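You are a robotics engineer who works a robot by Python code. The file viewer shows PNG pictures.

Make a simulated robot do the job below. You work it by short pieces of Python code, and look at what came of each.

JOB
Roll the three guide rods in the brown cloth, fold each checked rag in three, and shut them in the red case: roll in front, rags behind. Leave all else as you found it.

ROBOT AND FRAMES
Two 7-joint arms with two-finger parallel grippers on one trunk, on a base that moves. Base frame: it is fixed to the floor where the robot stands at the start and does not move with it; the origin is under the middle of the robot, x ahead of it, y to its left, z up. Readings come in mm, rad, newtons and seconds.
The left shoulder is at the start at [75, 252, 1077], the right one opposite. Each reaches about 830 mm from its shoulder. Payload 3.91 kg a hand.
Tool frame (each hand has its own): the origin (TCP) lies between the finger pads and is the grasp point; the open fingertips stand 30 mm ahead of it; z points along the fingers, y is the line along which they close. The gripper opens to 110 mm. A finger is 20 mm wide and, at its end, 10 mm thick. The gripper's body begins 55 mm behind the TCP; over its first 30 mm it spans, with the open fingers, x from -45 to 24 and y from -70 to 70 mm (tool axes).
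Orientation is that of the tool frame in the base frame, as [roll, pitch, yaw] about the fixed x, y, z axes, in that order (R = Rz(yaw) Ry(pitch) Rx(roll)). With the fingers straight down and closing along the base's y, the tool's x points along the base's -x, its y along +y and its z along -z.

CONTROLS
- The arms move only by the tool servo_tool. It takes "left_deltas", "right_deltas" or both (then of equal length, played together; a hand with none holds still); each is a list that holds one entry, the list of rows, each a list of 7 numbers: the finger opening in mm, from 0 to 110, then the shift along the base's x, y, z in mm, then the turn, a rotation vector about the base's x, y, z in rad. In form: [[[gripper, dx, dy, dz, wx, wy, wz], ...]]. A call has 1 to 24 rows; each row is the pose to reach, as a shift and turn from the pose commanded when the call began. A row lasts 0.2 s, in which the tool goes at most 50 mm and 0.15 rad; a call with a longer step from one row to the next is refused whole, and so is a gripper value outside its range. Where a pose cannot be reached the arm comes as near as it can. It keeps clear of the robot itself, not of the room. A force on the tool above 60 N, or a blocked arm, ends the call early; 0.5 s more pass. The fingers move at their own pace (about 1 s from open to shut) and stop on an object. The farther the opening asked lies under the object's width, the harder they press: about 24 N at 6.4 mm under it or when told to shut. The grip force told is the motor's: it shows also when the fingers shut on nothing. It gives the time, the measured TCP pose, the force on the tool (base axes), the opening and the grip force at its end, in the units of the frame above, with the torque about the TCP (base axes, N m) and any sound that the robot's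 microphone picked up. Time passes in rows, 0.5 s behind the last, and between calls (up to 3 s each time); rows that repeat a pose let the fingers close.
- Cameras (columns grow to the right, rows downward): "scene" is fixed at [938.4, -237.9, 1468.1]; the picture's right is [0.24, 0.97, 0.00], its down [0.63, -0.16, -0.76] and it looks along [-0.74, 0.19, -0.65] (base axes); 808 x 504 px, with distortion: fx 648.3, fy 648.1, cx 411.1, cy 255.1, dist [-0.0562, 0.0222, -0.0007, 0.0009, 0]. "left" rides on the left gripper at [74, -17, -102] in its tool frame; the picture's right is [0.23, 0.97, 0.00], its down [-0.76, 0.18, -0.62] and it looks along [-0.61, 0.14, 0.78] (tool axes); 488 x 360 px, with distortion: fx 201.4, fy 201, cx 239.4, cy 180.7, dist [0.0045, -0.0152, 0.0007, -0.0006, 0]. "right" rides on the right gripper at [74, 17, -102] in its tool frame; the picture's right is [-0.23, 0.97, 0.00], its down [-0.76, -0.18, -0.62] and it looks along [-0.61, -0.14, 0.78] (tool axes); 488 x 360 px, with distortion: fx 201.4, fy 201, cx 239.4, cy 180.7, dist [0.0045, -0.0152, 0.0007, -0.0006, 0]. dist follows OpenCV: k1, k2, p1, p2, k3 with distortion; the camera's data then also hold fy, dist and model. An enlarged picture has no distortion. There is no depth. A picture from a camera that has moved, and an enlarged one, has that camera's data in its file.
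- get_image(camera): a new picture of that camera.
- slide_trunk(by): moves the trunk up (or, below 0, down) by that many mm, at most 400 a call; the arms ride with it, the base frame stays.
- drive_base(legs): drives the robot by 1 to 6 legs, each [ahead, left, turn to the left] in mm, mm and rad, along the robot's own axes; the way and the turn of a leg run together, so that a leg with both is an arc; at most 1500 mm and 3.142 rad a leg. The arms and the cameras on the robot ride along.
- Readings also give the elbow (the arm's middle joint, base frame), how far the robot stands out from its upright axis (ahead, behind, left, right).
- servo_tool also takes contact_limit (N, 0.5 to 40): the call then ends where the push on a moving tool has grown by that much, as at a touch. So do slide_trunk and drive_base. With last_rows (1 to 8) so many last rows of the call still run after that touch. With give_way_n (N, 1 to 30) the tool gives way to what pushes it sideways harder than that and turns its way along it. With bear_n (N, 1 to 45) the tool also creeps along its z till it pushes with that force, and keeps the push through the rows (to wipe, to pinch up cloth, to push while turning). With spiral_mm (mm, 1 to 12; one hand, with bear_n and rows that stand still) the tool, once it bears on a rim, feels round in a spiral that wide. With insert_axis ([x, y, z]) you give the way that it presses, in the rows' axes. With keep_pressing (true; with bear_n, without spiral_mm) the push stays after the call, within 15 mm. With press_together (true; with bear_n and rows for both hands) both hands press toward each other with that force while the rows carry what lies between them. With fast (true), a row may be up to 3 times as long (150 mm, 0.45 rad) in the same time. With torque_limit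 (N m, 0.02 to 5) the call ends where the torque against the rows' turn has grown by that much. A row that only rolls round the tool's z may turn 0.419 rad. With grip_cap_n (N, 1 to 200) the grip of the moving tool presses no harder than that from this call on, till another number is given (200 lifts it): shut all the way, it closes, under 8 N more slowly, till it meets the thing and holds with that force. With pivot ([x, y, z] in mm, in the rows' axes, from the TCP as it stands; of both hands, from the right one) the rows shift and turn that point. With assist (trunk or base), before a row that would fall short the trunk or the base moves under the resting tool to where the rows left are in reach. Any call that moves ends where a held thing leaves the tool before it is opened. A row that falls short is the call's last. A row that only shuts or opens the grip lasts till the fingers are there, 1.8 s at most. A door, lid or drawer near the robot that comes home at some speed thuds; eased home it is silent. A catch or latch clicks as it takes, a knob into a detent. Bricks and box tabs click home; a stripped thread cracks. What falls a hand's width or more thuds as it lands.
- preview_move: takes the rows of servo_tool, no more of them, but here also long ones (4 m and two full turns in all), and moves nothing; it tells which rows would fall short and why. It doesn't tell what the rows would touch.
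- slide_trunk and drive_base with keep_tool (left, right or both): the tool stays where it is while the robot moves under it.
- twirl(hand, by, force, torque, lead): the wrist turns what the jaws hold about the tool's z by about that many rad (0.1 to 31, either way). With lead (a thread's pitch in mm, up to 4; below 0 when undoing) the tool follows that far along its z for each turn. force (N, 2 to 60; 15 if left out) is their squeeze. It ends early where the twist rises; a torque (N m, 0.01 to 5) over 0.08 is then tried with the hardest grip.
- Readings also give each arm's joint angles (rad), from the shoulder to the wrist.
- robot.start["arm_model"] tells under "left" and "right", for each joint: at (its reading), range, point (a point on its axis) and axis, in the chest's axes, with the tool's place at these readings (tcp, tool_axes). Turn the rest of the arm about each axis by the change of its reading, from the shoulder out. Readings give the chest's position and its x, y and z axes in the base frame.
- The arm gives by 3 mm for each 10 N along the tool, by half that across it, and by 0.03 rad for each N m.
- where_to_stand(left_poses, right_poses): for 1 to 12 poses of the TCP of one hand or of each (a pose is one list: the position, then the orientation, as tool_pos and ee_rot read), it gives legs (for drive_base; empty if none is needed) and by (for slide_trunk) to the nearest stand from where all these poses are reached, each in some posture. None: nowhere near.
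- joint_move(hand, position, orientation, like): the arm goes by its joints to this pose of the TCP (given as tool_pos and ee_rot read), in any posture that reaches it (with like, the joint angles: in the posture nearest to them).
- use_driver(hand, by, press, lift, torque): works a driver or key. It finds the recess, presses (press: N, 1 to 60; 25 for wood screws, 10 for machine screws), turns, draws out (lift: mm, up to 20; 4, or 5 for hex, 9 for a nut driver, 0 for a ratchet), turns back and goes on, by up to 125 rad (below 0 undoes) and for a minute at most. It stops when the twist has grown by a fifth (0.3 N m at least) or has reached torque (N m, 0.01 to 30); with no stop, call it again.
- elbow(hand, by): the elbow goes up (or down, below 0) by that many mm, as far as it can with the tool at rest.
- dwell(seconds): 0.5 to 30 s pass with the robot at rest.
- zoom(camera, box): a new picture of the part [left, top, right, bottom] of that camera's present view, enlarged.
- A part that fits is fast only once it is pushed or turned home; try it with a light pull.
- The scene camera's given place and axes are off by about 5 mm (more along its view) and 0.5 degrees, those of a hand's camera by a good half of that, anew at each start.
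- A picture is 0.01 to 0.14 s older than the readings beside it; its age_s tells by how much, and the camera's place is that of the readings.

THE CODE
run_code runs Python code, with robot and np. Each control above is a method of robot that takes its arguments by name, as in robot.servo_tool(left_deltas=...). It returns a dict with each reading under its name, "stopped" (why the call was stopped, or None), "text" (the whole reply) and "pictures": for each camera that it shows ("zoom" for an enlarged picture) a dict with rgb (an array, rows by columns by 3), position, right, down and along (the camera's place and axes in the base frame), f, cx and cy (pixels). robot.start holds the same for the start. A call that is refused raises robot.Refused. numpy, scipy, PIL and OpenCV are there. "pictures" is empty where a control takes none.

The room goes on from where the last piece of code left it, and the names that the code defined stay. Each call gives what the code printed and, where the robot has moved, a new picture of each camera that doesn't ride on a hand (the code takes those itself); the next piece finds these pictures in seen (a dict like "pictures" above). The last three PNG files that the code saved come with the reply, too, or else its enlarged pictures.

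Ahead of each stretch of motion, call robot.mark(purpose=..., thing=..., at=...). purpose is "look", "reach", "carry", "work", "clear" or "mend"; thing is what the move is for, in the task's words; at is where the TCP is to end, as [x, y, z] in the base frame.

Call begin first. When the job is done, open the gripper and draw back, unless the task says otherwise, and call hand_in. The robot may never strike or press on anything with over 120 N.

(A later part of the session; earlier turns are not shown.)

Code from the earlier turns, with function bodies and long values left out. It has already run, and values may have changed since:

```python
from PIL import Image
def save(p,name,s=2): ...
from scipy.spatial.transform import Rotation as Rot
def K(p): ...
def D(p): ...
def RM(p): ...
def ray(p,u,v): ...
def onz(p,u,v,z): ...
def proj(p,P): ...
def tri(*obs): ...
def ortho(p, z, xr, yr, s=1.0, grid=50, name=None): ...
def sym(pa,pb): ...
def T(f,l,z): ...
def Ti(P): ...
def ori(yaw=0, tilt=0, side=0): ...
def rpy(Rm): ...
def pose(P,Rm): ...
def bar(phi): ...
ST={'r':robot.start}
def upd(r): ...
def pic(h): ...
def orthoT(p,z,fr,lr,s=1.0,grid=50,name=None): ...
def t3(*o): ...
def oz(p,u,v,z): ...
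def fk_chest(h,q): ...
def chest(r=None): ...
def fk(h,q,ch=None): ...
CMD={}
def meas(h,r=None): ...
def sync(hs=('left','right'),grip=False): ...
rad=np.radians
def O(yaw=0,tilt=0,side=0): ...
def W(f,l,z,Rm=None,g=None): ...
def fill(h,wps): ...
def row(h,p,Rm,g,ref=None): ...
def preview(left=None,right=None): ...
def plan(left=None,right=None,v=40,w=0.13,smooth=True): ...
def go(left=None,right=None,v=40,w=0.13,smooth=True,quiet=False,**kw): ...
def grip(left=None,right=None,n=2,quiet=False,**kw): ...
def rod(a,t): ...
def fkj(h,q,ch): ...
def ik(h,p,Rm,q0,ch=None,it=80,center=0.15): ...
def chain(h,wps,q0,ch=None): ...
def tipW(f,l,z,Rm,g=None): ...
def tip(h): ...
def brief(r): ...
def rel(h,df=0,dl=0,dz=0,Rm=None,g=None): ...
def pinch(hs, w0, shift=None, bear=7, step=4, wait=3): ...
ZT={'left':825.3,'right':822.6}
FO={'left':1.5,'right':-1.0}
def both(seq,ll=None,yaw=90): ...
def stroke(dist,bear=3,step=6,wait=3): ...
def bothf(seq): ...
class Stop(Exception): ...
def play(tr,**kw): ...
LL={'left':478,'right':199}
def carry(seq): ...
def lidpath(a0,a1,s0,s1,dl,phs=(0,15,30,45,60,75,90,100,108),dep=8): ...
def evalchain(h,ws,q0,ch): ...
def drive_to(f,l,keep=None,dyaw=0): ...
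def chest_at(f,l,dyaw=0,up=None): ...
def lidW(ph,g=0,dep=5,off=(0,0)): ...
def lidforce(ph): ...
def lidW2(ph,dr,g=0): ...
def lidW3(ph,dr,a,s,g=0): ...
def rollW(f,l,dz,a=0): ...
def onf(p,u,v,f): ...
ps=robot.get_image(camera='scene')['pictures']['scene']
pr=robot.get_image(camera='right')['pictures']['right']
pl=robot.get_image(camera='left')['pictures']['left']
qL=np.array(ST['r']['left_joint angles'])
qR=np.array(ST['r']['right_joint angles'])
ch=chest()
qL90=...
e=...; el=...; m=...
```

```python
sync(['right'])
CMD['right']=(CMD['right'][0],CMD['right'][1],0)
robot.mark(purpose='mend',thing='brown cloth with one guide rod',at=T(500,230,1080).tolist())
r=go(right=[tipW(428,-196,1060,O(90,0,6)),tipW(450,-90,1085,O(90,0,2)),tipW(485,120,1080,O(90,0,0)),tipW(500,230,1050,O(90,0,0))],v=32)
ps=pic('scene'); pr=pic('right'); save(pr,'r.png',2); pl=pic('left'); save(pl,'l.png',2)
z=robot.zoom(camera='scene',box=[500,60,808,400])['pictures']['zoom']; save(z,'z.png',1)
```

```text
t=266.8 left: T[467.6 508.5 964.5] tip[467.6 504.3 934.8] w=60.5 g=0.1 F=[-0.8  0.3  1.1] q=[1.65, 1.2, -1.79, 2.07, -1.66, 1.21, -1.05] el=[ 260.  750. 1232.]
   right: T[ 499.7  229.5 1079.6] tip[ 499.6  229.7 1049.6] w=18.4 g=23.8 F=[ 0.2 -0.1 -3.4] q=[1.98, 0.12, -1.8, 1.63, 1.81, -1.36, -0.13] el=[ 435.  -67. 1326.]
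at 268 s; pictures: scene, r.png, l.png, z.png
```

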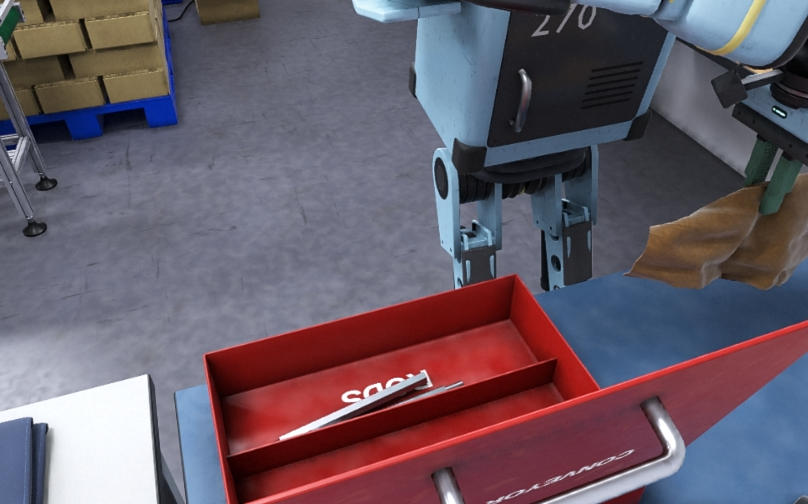

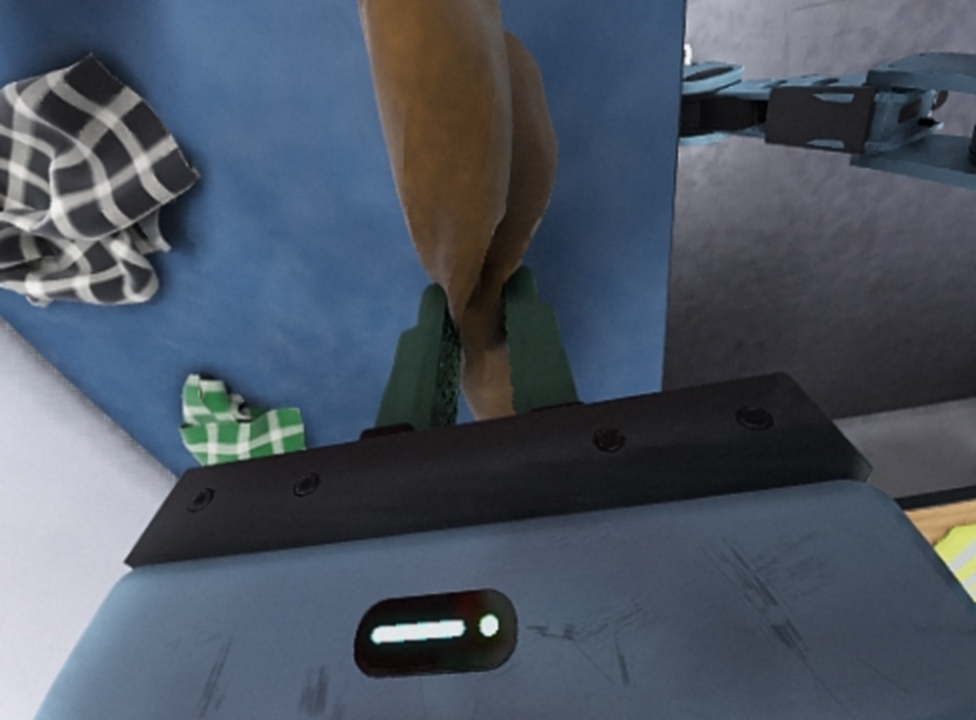

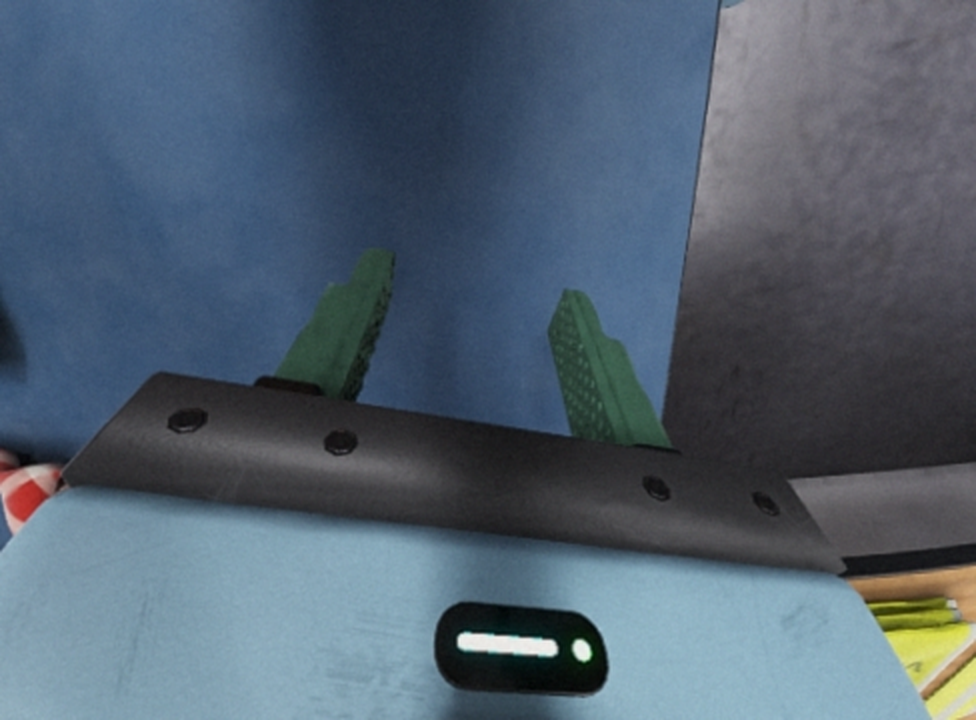

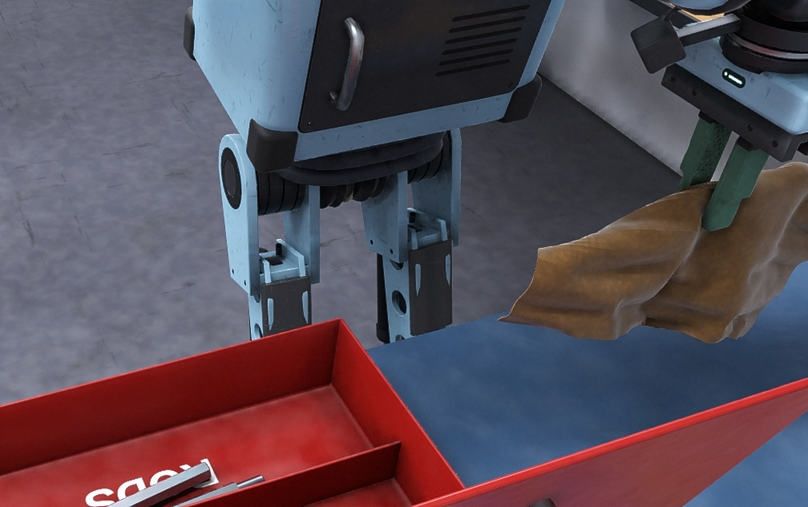

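```python
z=robot.zoom(camera='right',box=[160,0,320,220])['pictures']['zoom']; save(z,'z1.png',2)
z2=robot.zoom(camera='scene',box=[610,150,808,310])['pictures']['zoom']; save(z2,'z2.png',2)
for uv in [(627,274),(651,227),(700,290),(765,290),(720,278),(765,185),(806,175)]:
    print(uv,onf(ps,*uv,505),onf(ps,*uv,520),onf(ps,*uv,480))
z3=robot.zoom(camera='scene',box=[260,350,490,460])['pictures']['zoom']; save(z3,'z3.png',2)
```

```text
(627, 274) [ 505.    62.2 1001.7] [ 520.    47.5 1019. ] [480.   86.7 972.8]
(651, 227) [ 505.    75.9 1062.2] [ 520.    60.7 1077.3] [ 480.   101.2 1037.1]
(700, 290) [505.  182.  938.4] [520.  162.9 958.1] [480.  213.9 905.7]
(765, 290) [505.  299.6 899.6] [520.  276.1 920.7] [480.  338.8 864.4]
(720, 278) [505.  207.5 949.8] [520.  187.5 969. ] [480.  241.  917.7]
(765, 185) [ 505.   217.5 1081.4] [ 520.   197.  1095.8] [ 480.   251.5 1057.5]
(806, 175) [ 505.   275.6 1081.3] [ 520.   253.  1095.6] [ 480.   313.3 1057.3]
at 270 s; pictures: z1.png, z2.png, z3.png
```

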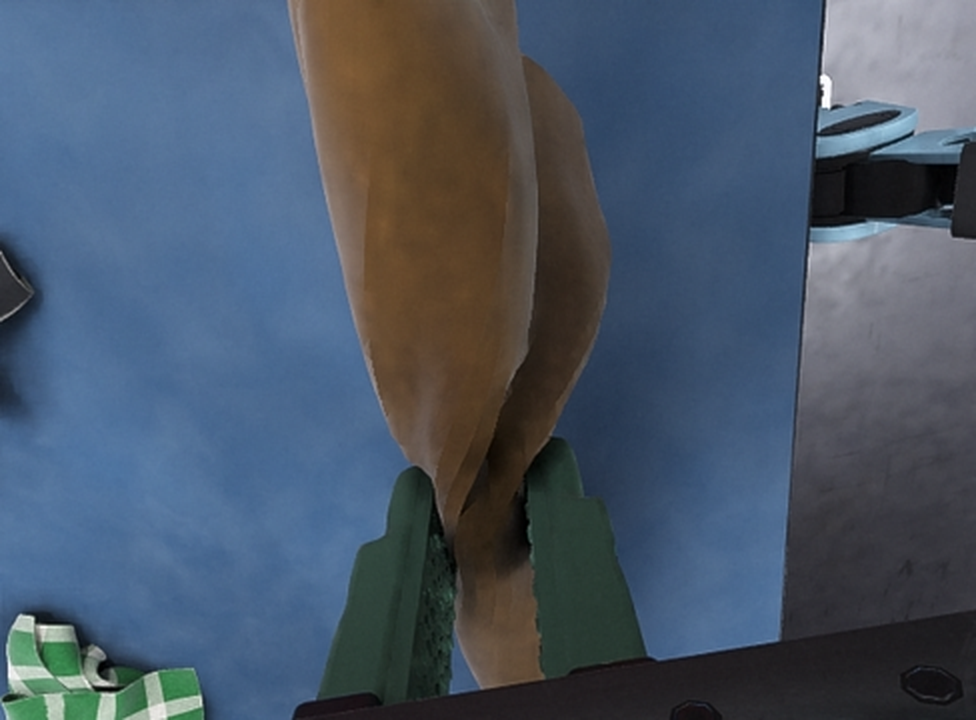

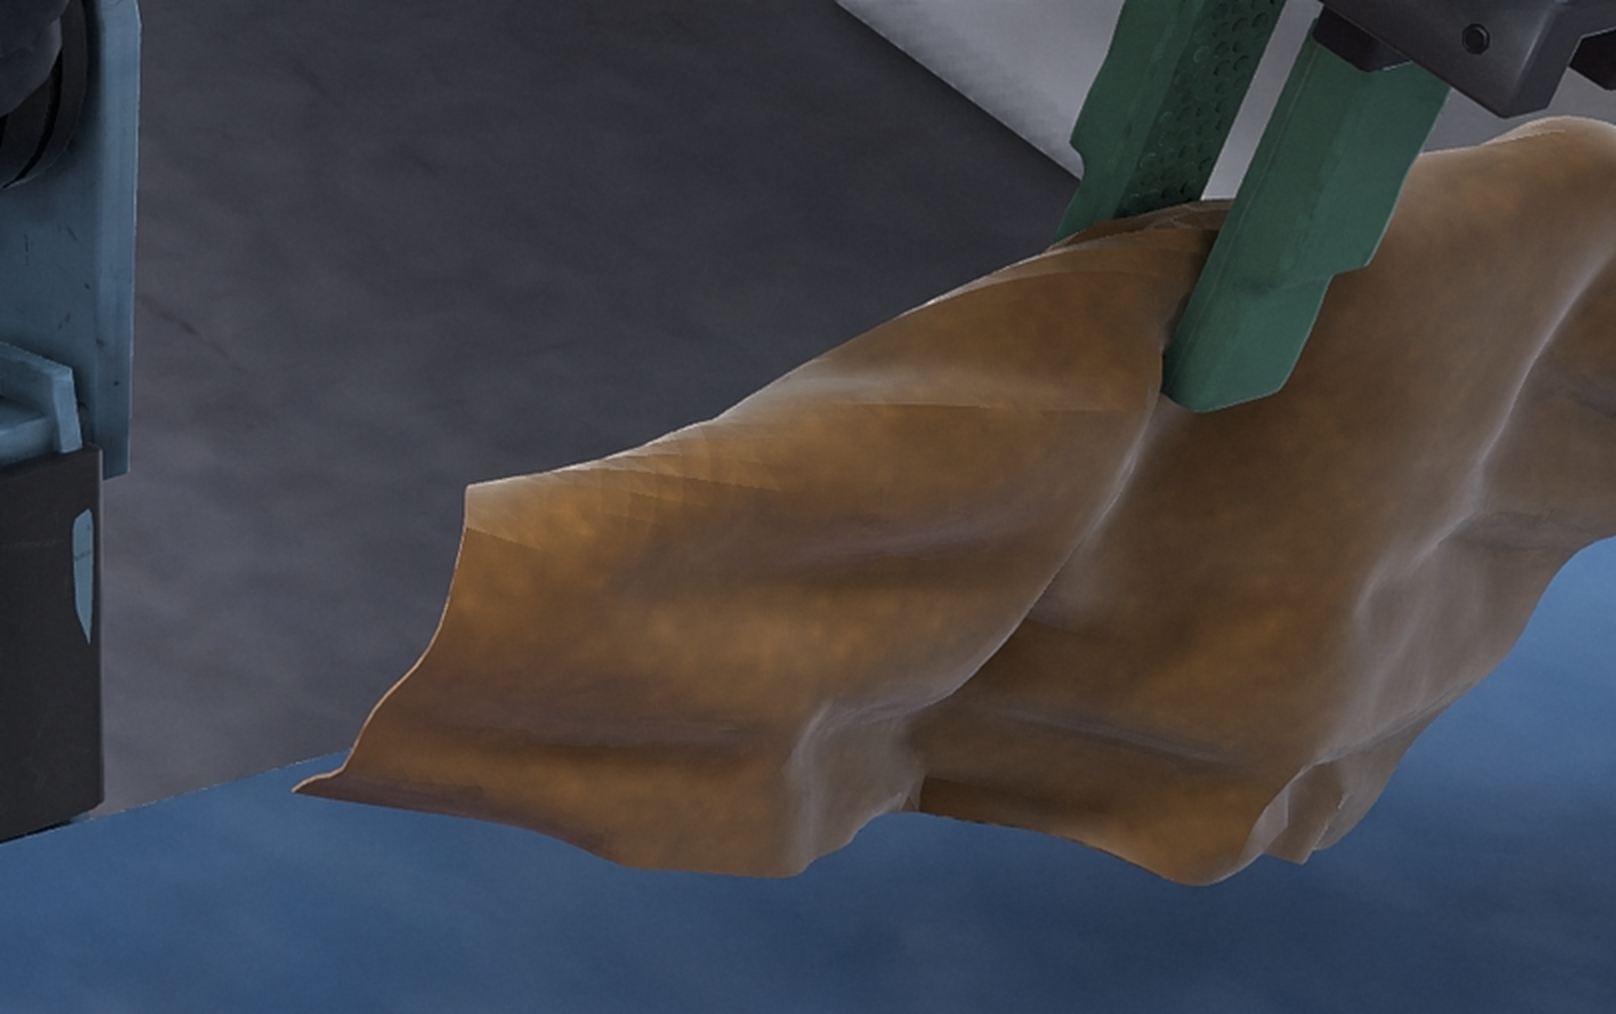

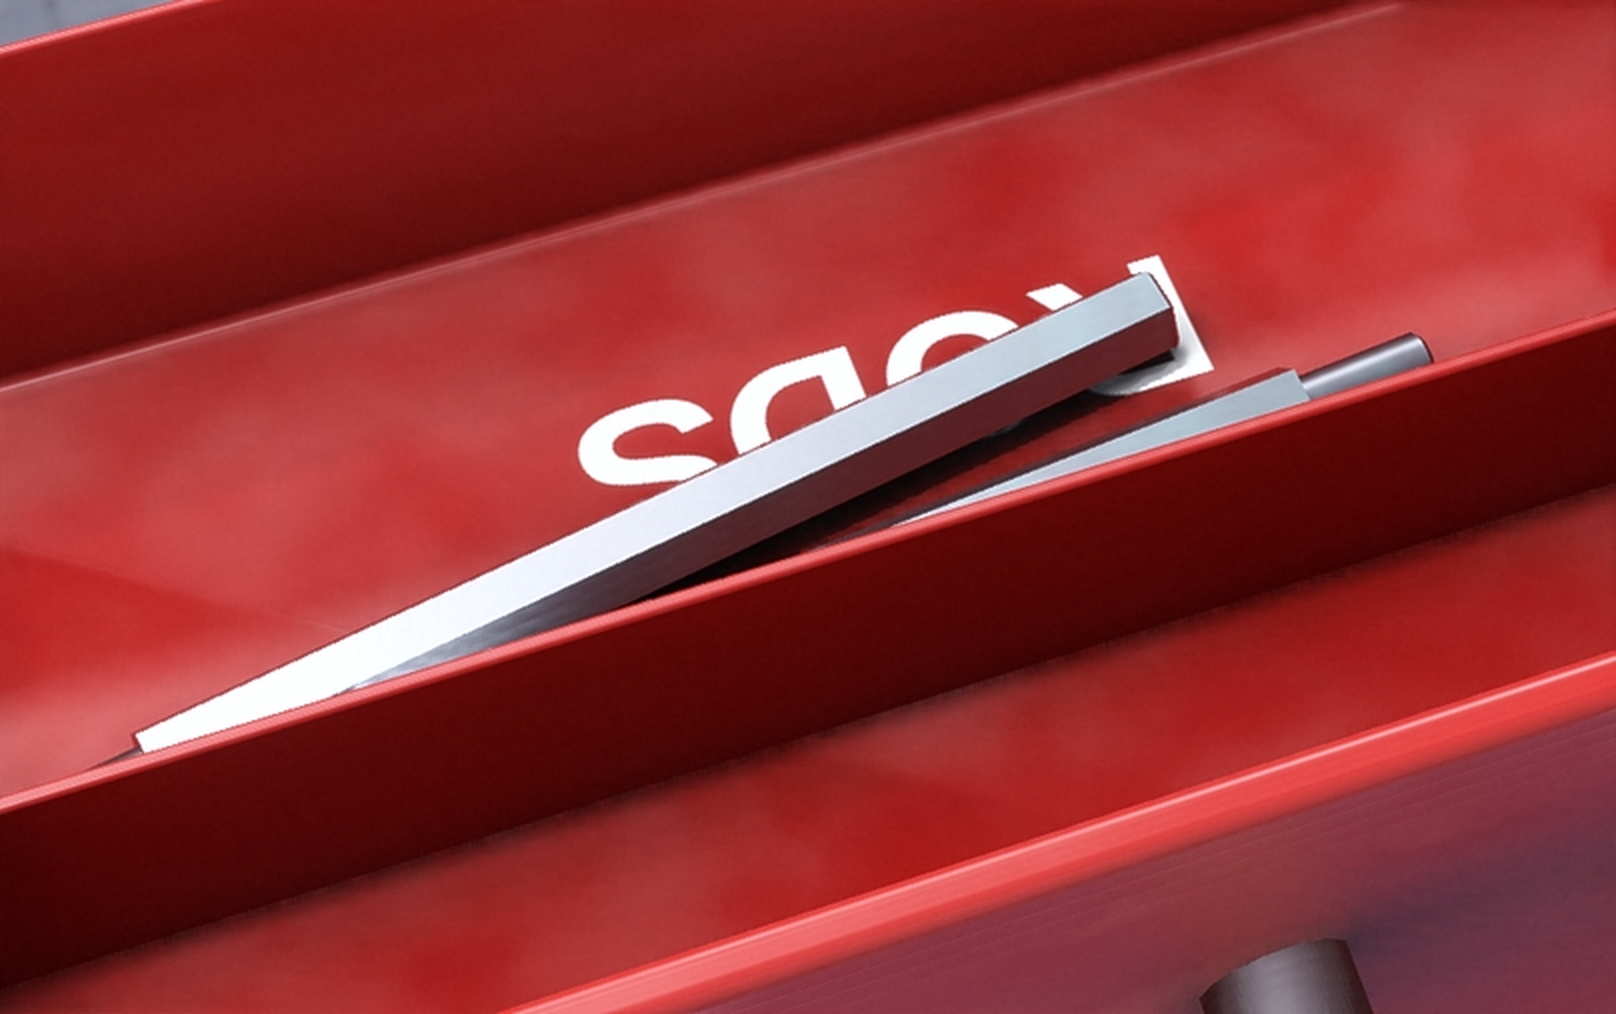

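```python
robot.mark(purpose='mend',thing='brown cloth with one guide rod',at=T(520,230,856).tolist())
r=go(right=[tipW(400,230,1020,O(90,0,6)),tipW(368,230,978,O(90,0,8)),tipW(440,230,905,O(90,0,9)),tipW(520,230,836,O(90,0,9))],v=[28,16,20,18])
r=go(right=[tipW(523,230,823,O(90,0,9))],v=4,contact_limit=4.5)
pr=pic('right'); save(pr,'r.png',2)
```

```text
t=274.6 left: T[467.7 509.1 964.9] tip[467.9 504.9 935.2] w=60.5 g=0.0 F=[-0.6  0.2  1. ] q=[1.65, 1.2, -1.79, 2.07, -1.66, 1.21, -1.05] el=[ 259.  749. 1233.]
   right: T[519.7 225.9 865.6] tip[519.7 230.6 836. ] w=18.1 g=24.2 F=[-0.3  0.1 -2.2] q=[1.6, 0.11, -2.02, 1.44, 1.53, -0.94, -0.22] el=[ 437.  -64. 1196.]
STOPPED stopped in row 4 (right hand): the force on the tool changed by as much as was asked; the commanded pose now l
t=276.2 left: T[467.4 509.  964.6] tip[467.5 504.8 934.9] w=60.5 g=0.1 F=[-1.   0.2  0.6] q=[1.65, 1.2, -1.79, 2.07, -1.66, 1.21, -1.05] el=[ 259.  749. 1233.]
   right: T[521.5 225.6 858. ] tip[521.4 230.3 828.4] w=18.1 g=23.8 F=[ 0.   0.1 -1.5] q=[1.58, 0.11, -2.02, 1.42, 1.52, -0.94, -0.23] el=[ 436.  -63. 1190.]
at 276 s; pictures: scene, r.png
```

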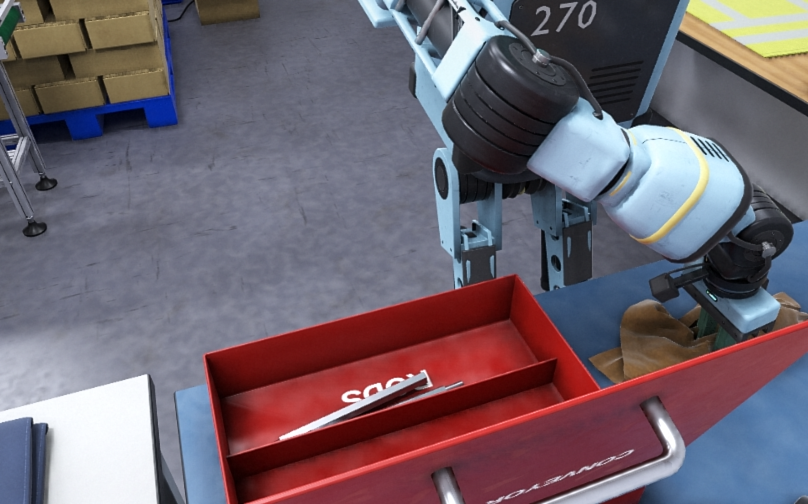

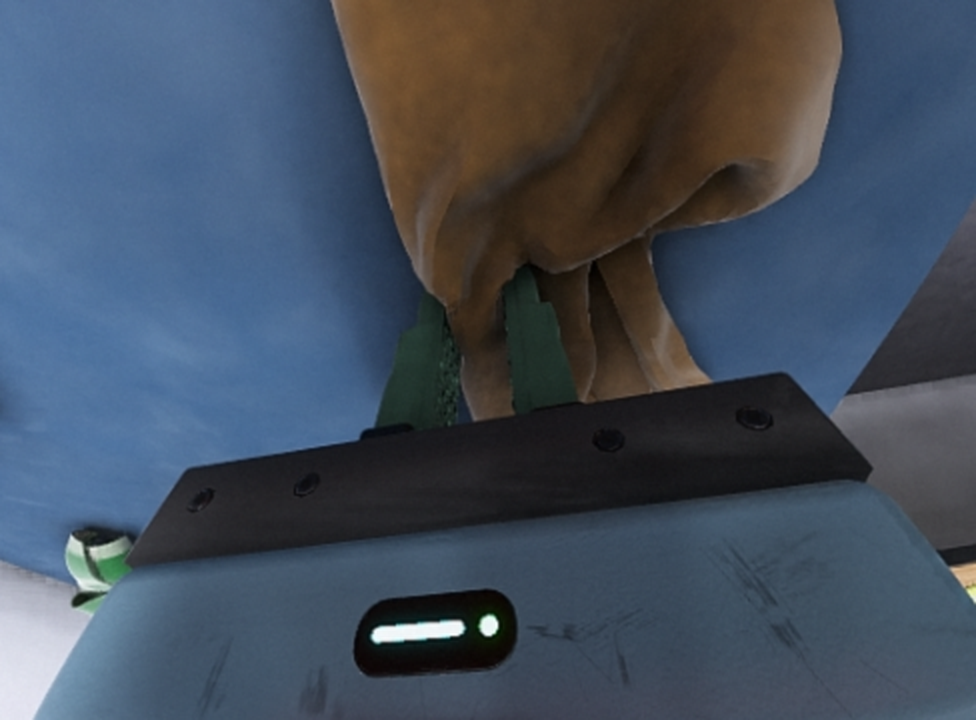

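```python
brief(ST['r'])
sync(['left'])
robot.mark(purpose='clear',thing='brown cloth',at=T(480,130,1000).tolist())
r=go(right=[tipW(521.4,230.3,828.4,O(90,0,9),30),tipW(521.4,230,830,O(90,0,9),30),tipW(521,222,880,O(90,0,9),32),tipW(490,135,975,O(90,0,5),32)],
     left=[W(467,509,965,O(70-78,0,0),40),W(467,508,968,O(0,0,0),40),W(467,490,990,O(35,0,0),32),tipW(470,400,985,O(90,0,0),32)],v=[30,30,25,32]) if False else None
print(Rot.from_matrix(CMD['left'][1]@O(70,0,-8).T).magnitude(), Rot.from_matrix(CMD['left'][1]@O(-8,0,0).T).magnitude())
```

```text
t=276.2 left: T[467.4 509.  964.6] tip[467.5 504.8 934.9] w=60.5 g=0.1 F=[-1.   0.2  0.6] q=[1.65, 1.2, -1.79, 2.07, -1.66, 1.21, -1.05] el=[ 259.  749. 1233.]
   right: T[521.5 225.6 858. ] tip[521.4 230.3 828.4] w=18.1 g=23.8 F=[ 0.   0.1 -1.5] q=[1.58, 0.11, -2.02, 1.42, 1.52, -0.94, -0.23] el=[ 436.  -63. 1190.]
0.0026258510823788353 1.3666131726847448
at 276 s; pictures: none, as the robot has not moved
```

```python
robot.mark(purpose='clear',thing='brown cloth',at=T(480,140,1005).tolist())
grip(right=30,n=1,quiet=True)
r=go(right=[tipW(521,222,882,O(90,0,9),30),tipW(485,140,975,O(90,0,-6),30)],v=[22,32])
pr=pic('right'); save(pr,'r.png',2)
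orthoT(pr,826,(330,740),(30,480),2,name='o.png')
z=robot.zoom(camera='scene',box=[570,230,808,400])['pictures']['zoom']; save(z,'z.png',1.5)
```

```text
t=278.7 left: T[467.6 509.2 964.5] tip[467.7 505.  934.8] w=60.5 g=0.0 F=[-0.5  0.3  0.5] q=[1.65, 1.2, -1.79, 2.07, -1.66, 1.21, -1.05] el=[ 260.  750. 1233.]
   right: T[ 485.1  142.5 1004.3] tip[485.1 139.5 974.5] w=30.2 g=0.1 F=[-0.1  0.3  0.2] q=[1.95, 0.28, -1.99, 1.83, 1.68, -1.27, -0.08] el=[ 431. -120. 1309.]
Traceback (most recent call last):
  File "code92", line 6, in <module>
    z=robot.zoom(camera='scene',box=[570,230,808,400])['pictures']['zoom']; save(z,'z.png',1.5)
                                                                            ~~~~^^^^^^^^^^^^^^^
  File "code1", line 6, in save
    im=im.resize((im.width*s,im.height*s),Image.LANCZOS); im.save(name)
TypeError: 'float' object cannot be interpreted as an integer
at 279 s; pictures: scene, r.png, o.png
```

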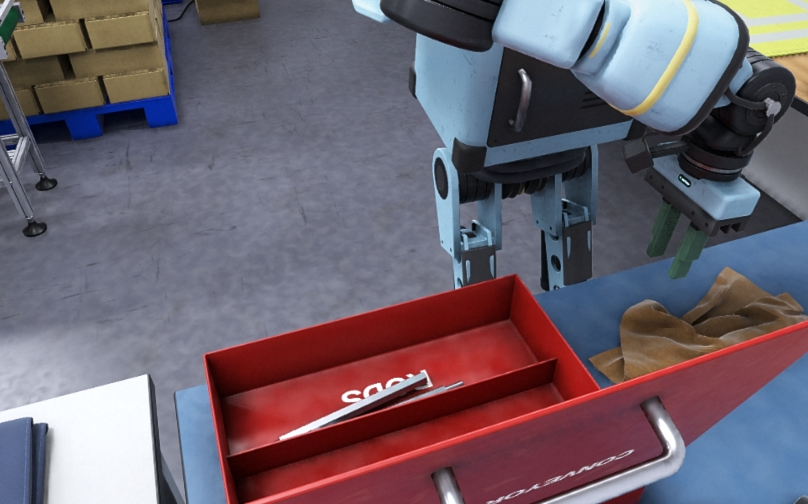

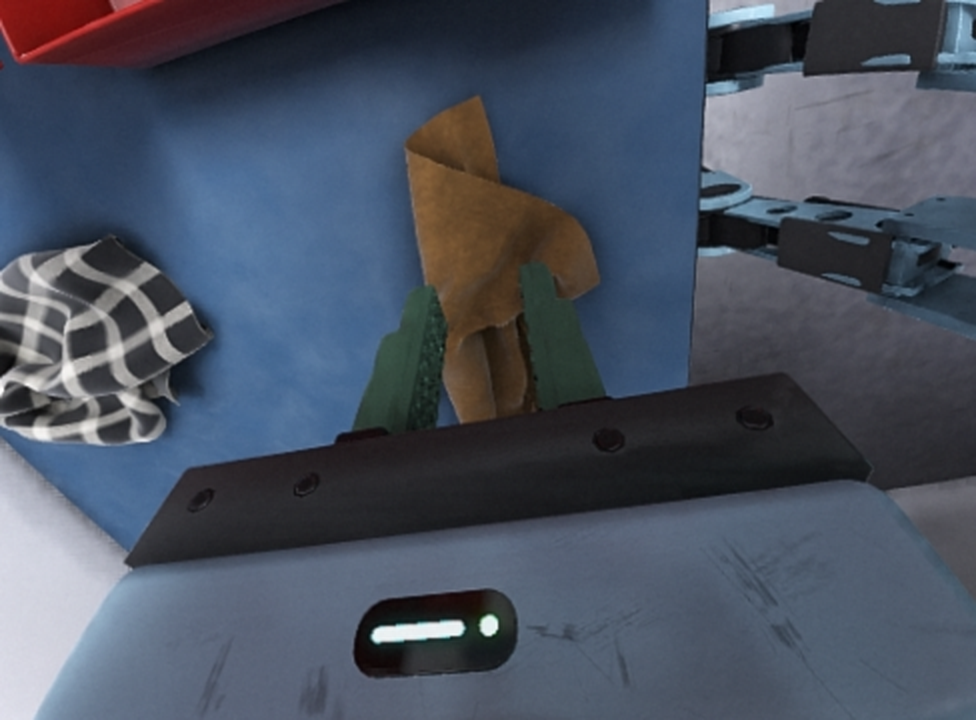

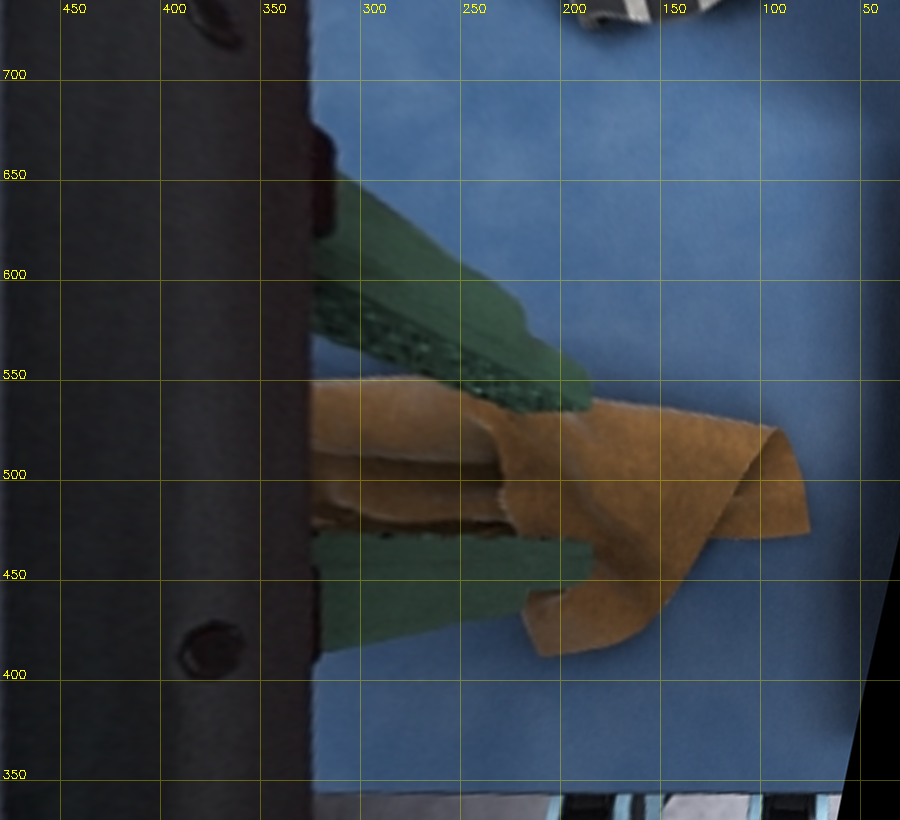

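```python
z=robot.zoom(camera='scene',box=[578,240,808,390])['pictures']['zoom']; save(z,'z.png',2); zs=z
z=robot.zoom(camera='right',box=[170,30,330,220])['pictures']['zoom']; save(z,'z1.png',2); zr=z
pl=pic('left'); save(pl,'l.png',2); ps=pic('scene')
print(zs['rgb'].shape,zr['rgb'].shape)
```

```text
(507, 808, 3) (360, 488, 3)
at 279 s; pictures: z.png, z1.png, l.png
```

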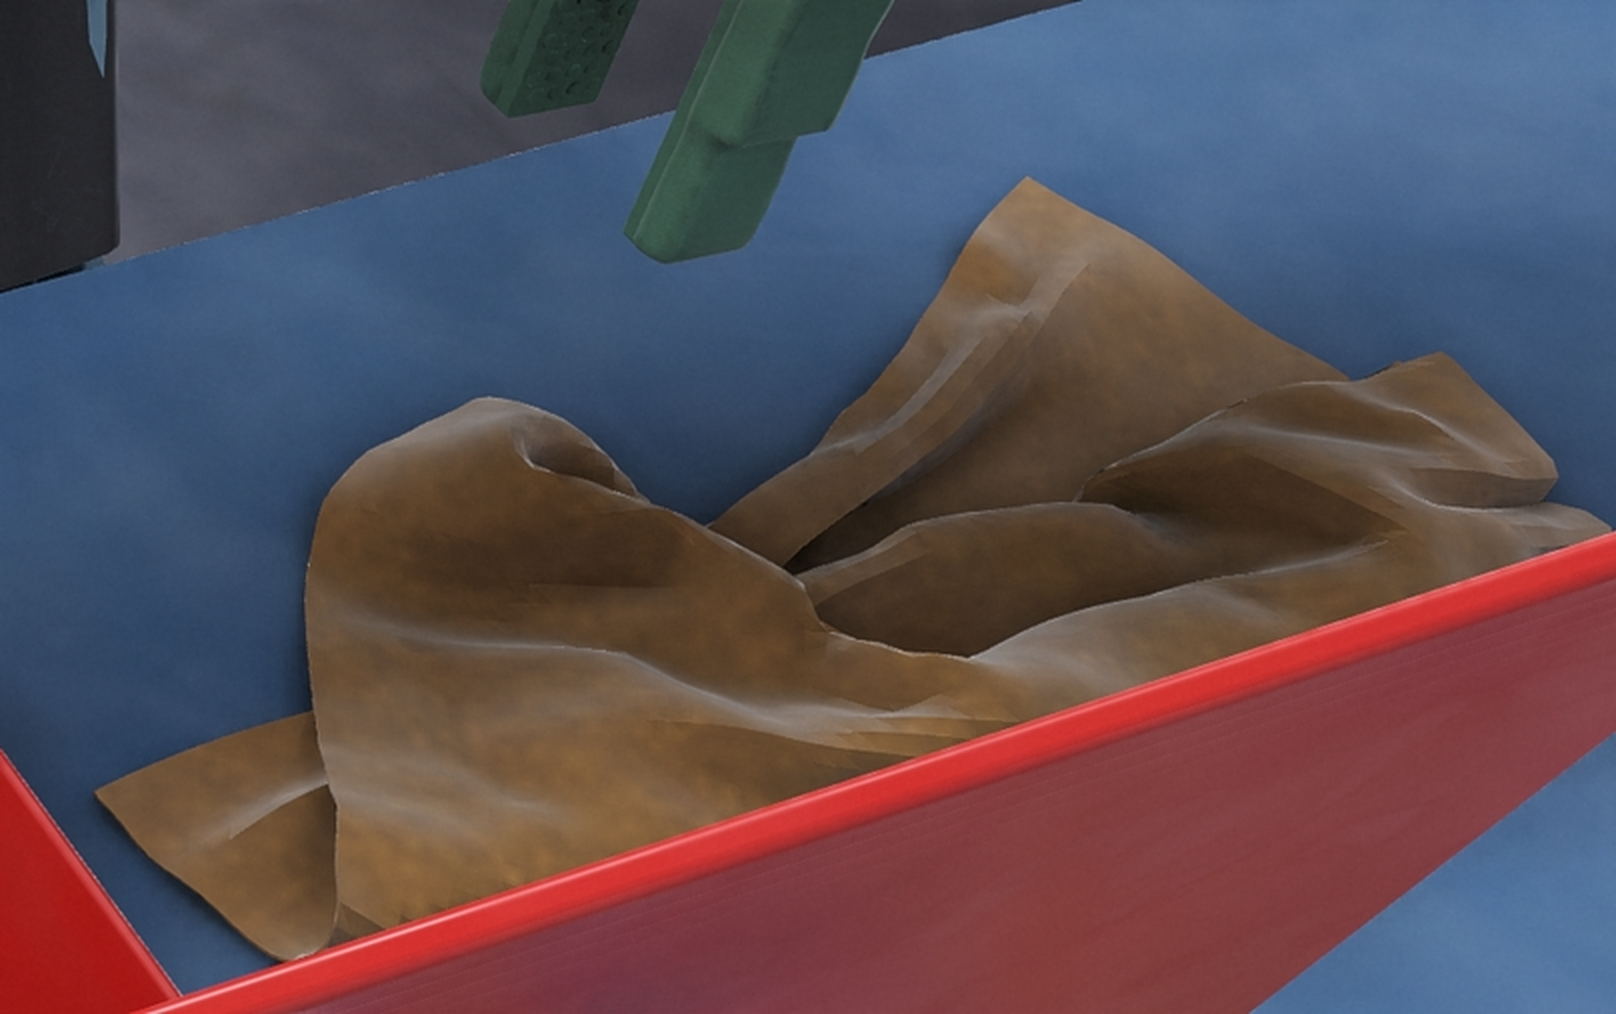

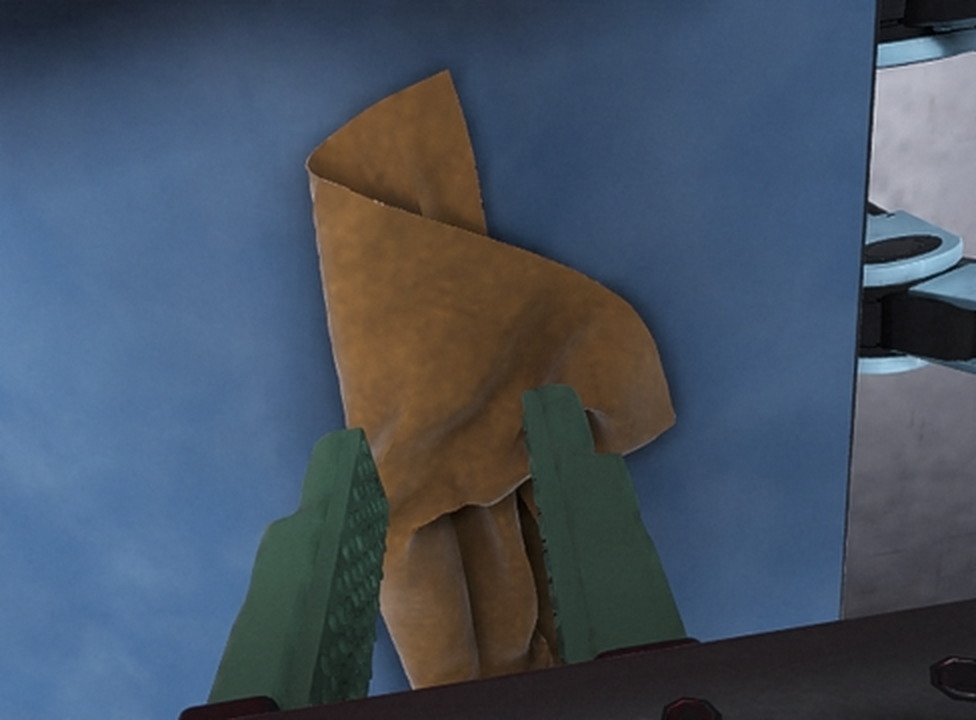

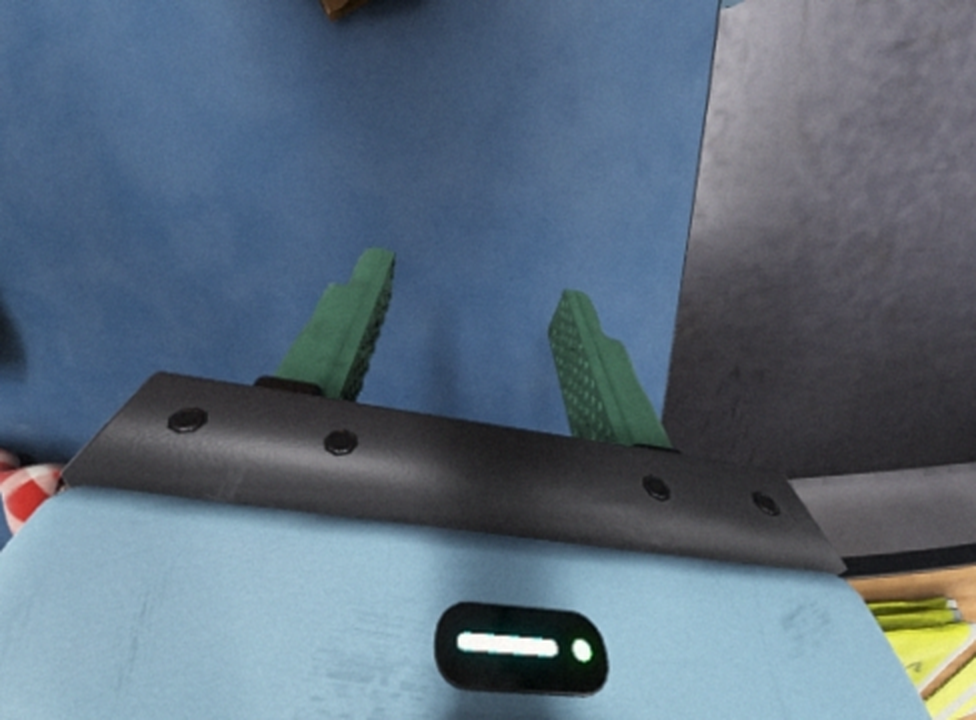

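```python
def h2(u,v): return (u/2-0.25,v/2-0.25)
for n,uv in [('C1',(95,793)),('C2',(1028,178)),('C3',(1440,352)),('l2',(1557,480)),('arch',(487,398)),('archL',(330,490)),('edge0',(710,525)),('fold',(290,960)),('ridge1',(1060,505)),('ridge0',(1150,590)),('b',(1080,497)),('c',(1330,382))]:
    print(n,[oz(zs,*h2(*uv),z).tolist() for z in (826,840,855,870)])
print('C1',t3((zs,*h2(95,793)),(zr,*h2(448,70))))
print('arch tip',t3((zs,*h2(487,398)),(zr,*h2(675,420))))
print('dent',t3((zs,*h2(522,450)),(zr,*h2(590,410))))
print('rim',t3((zs,*h2(820,622)),(zr,*h2(485,503))))
orthoT(zs,830,(340,600),(40,460),3,name='o.png')
```

```text
C1 [[474.9, 69.2, 826.0], [484.3, 60.4, 840.0], [494.5, 51.0, 855.0], [504.6, 41.6, 870.0]]
C2 [[391.2, 364.0, 826.0], [402.5, 348.8, 840.0], [414.6, 332.5, 855.0], [426.7, 316.2, 870.0]]
C3 [[467.6, 408.1, 826.0], [477.2, 391.9, 840.0], [487.5, 374.6, 855.0], [497.8, 357.3, 870.0]]
l2 [[506.2, 401.6, 826.0], [515.0, 385.6, 840.0], [524.4, 368.4, 855.0], [533.8, 351.3, 870.0]]
arch [[408.9, 206.6, 826.0], [419.8, 194.8, 840.0], [431.5, 182.2, 855.0], [443.2, 169.6, 870.0]]
archL [[420.7, 159.3, 826.0], [431.4, 148.6, 840.0], [442.8, 137.1, 855.0], [454.2, 125.6, 870.0]]
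edge0 [[456.3, 227.2, 826.0], [466.1, 215.0, 840.0], [476.7, 201.9, 855.0], [487.3, 188.8, 870.0]]
fold [[522.4, 81.6, 826.0], [530.8, 72.5, 840.0], [539.8, 62.9, 855.0], [548.9, 53.2, 870.0]]
ridge1 [[476.4, 299.1, 826.0], [485.9, 285.3, 840.0], [496.0, 270.5, 855.0], [506.1, 255.8, 870.0]]
ridge0 [[502.1, 299.5, 826.0], [511.0, 285.7, 840.0], [520.5, 270.9, 855.0], [530.0, 256.1, 870.0]]
b [[476.0, 304.6, 826.0], [485.4, 290.7, 840.0], [495.6, 275.8, 855.0], [505.7, 260.9, 870.0]]
c [[466.8, 378.9, 826.0], [476.4, 363.4, 840.0], [486.7, 346.8, 855.0], [497.1, 330.1, 870.0]]
C1 (array([472.4,  74.1, 820.4]), [2.0, 2.0])
arch tip (array([410.9, 207. , 827.7]), [1.8, 1.8])
dent (array([444.9, 185. , 851.8]), [2.5, 2.5])
rim (array([491.7, 224.6, 834.1]), [0.9, 0.9])
at 279 s; pictures: o.png
```

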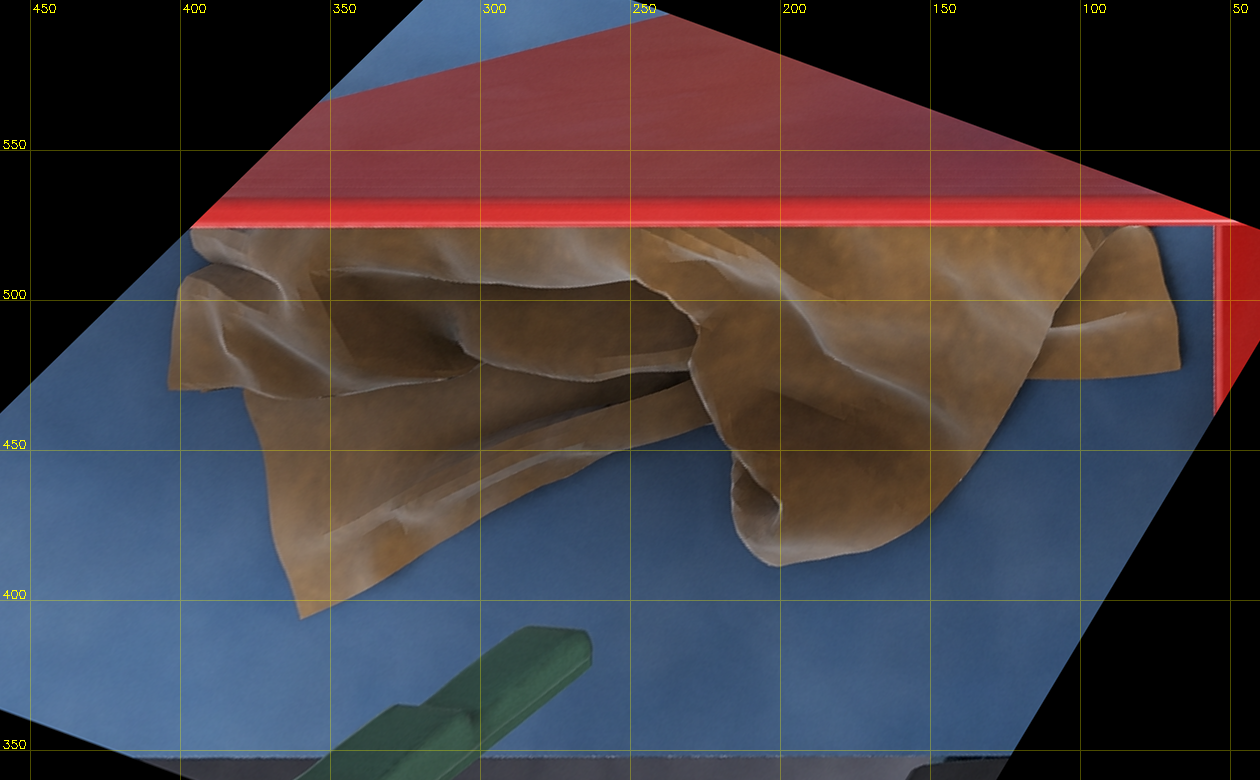

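```python
robot.mark(purpose='mend',thing='brown cloth corners',at=T(489,86,895).tolist())
r=go(left=[tipW(440,420,935,O(92,0,-3),28),tipW(412,354,885,O(108,0,0),28)],right=[tipW(487,100,925,O(90,0,-2),22),tipW(489,86,868,O(90,0,0),22)],v=[32,24])
pr=pic('right'); pl=pic('left')
a=orthoT(pr,822.6,(440,560),(40,160),5,grid=20); b=orthoT(pl,825.3,(350,470),(290,410),5,grid=20)
Image.fromarray(np.hstack([b,a])).save('o.png'); save(pl,'l.png',2); save(pr,'r.png',2)
```

```text
t=280.5 left: T[411.8 353.7 915.4] tip[411.8 353.7 885.4] w=28.4 g=0.1 F=[-0.4  0.3  0.6] q=[1.5, 0.73, -1.82, 2.18, -1.95, 1.35, 0.27] el=[ 371.  649. 1184.]
   right: T[489.5  86.1 897.6] tip[489.5  86.  867.6] w=22.1 g=0.0 F=[-0.  -0.2 -0.4] q=[1.76, 0.43, -2.12, 1.83, 1.45, -1.05, -0.16] el=[ 421. -170. 1245.]
at 280 s; pictures: scene, o.png, l.png, r.png
```

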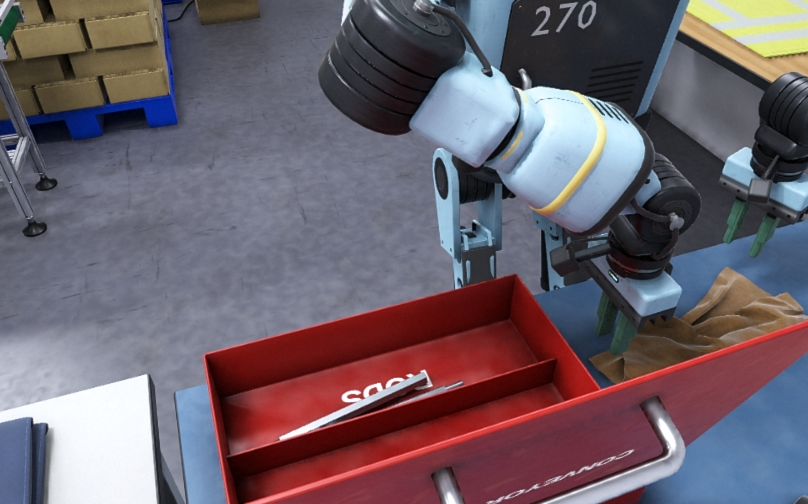

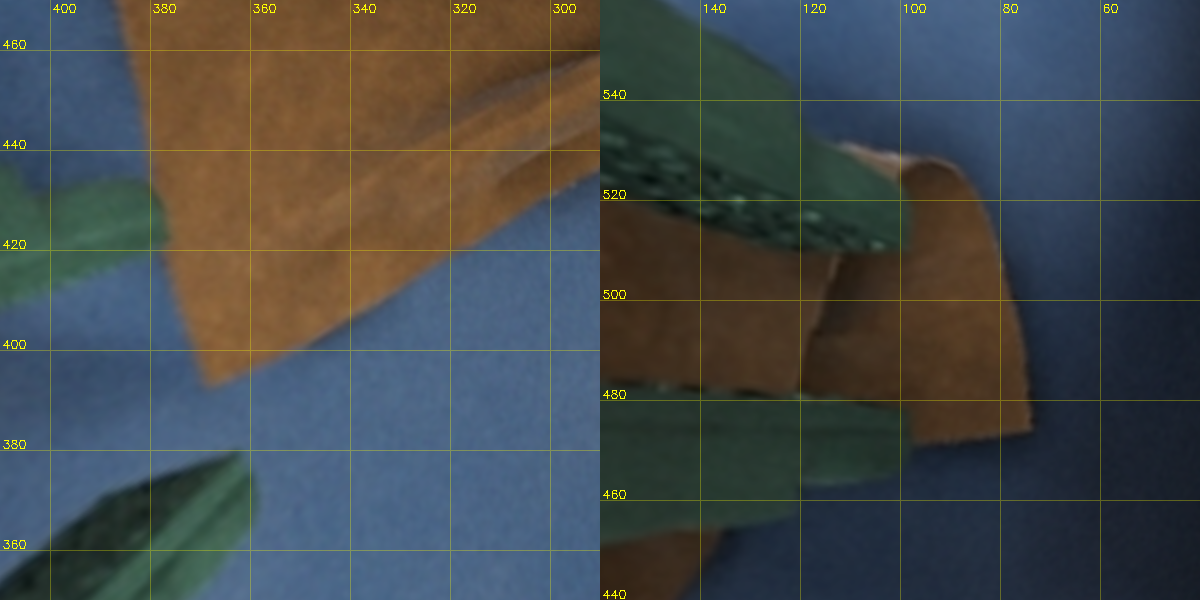

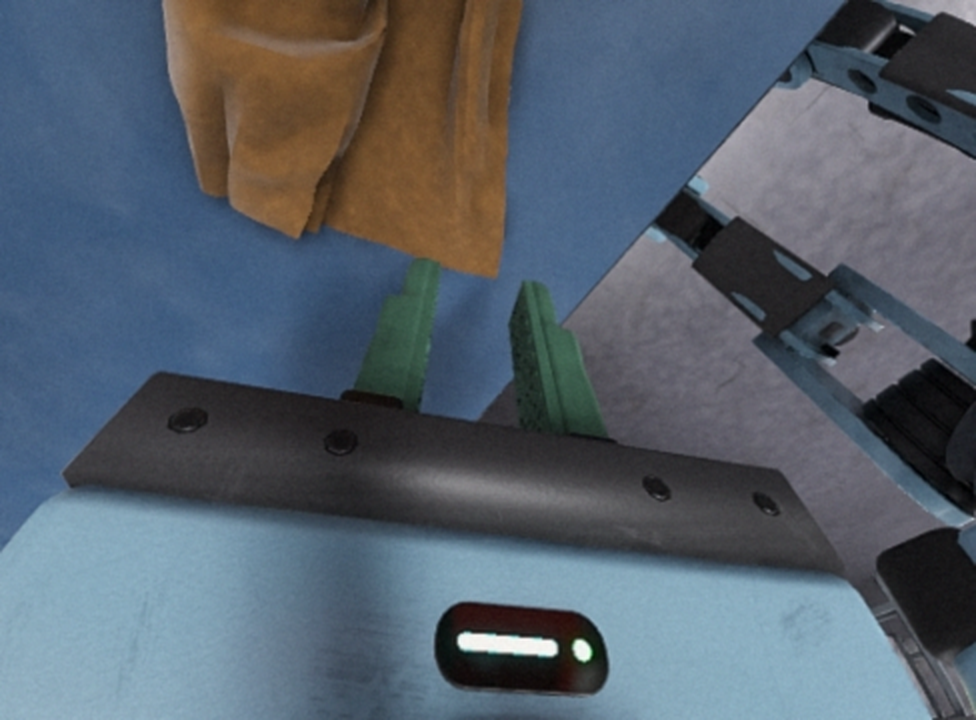

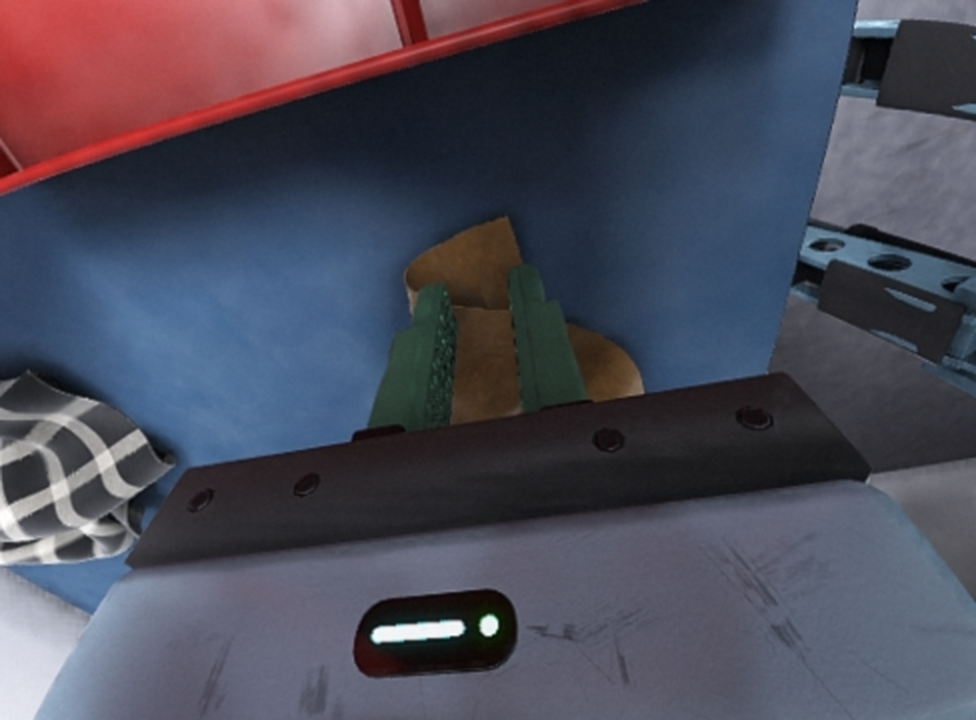

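```python
robot.mark(purpose='mend',thing='brown cloth corners',at=T(490,88,853).tolist())
r=go(left=[tipW(424,354,ZT['left']+12,O(112,0,0),26),tipW(424,354,ZT['left']+2,O(112,0,0),26)],right=[tipW(490,88,ZT['right']+12,O(90,0,0),22),tipW(490,88,ZT['right']+2,O(90,0,0),22)],v=[22,8])
def pinch2(w0s,shift=None,bear=7,step=4,wait=3,**kw):
    n=int(np.ceil((max(w0s.values())-12)/step))
    tr={}
    for h,w0 in w0s.items():
        ws=[w0]*wait+list(np.linspace(w0,12,n+1)[1:])+[6,0,0]
        tr[h]=[(CMD[h][0]+(T(*shift[h])*(w0-max(w,2)) if shift else 0),CMD[h][1],float(w)) for w in ws]
    r=play(tr,bear_n=bear,**kw); brief(r); return r
r=pinch2({'left':26,'right':22},{'left':(0.3*np.cos(rad(22)),0.3*np.sin(rad(22)),0),'right':(0.3,0,0)})
```

```text
t=281.6 left: T[424.2 353.9 857.4] tip[424.3 353.8 827.4] w=25.4 g=0.0 F=[-0.7  0.2  0.5] q=[1.41, 0.68, -1.87, 2.04, -2.05, 1.25, 0.29] el=[ 369.  638. 1156.]
   right: T[490.4  88.2 853.7] tip[490.3  88.2 823.7] w=22.1 g=0.1 F=[-0.2  0.1 -0.2] q=[1.66, 0.39, -2.14, 1.74, 1.39, -1.0, -0.16] el=[ 422. -158. 1215.]
t=284.0 left: T[429.9 356.5 855.6] tip[430.  356.4 825.6] w=1.9 g=23.8 F=[-1.7 -0.6  5.8] q=[1.4, 0.69, -1.87, 2.02, -2.04, 1.24, 0.26] el=[ 368.  638. 1156.]
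   right: T[495.3  88.1 852.2] tip[495.3  88.2 822.2] w=1.9 g=23.9 F=[-1.1 -0.4  6.8] q=[1.66, 0.39, -2.13, 1.72, 1.39, -1.0, -0.18] el=[ 422. -158. 1213.]
at 284 s; pictures: scene
```

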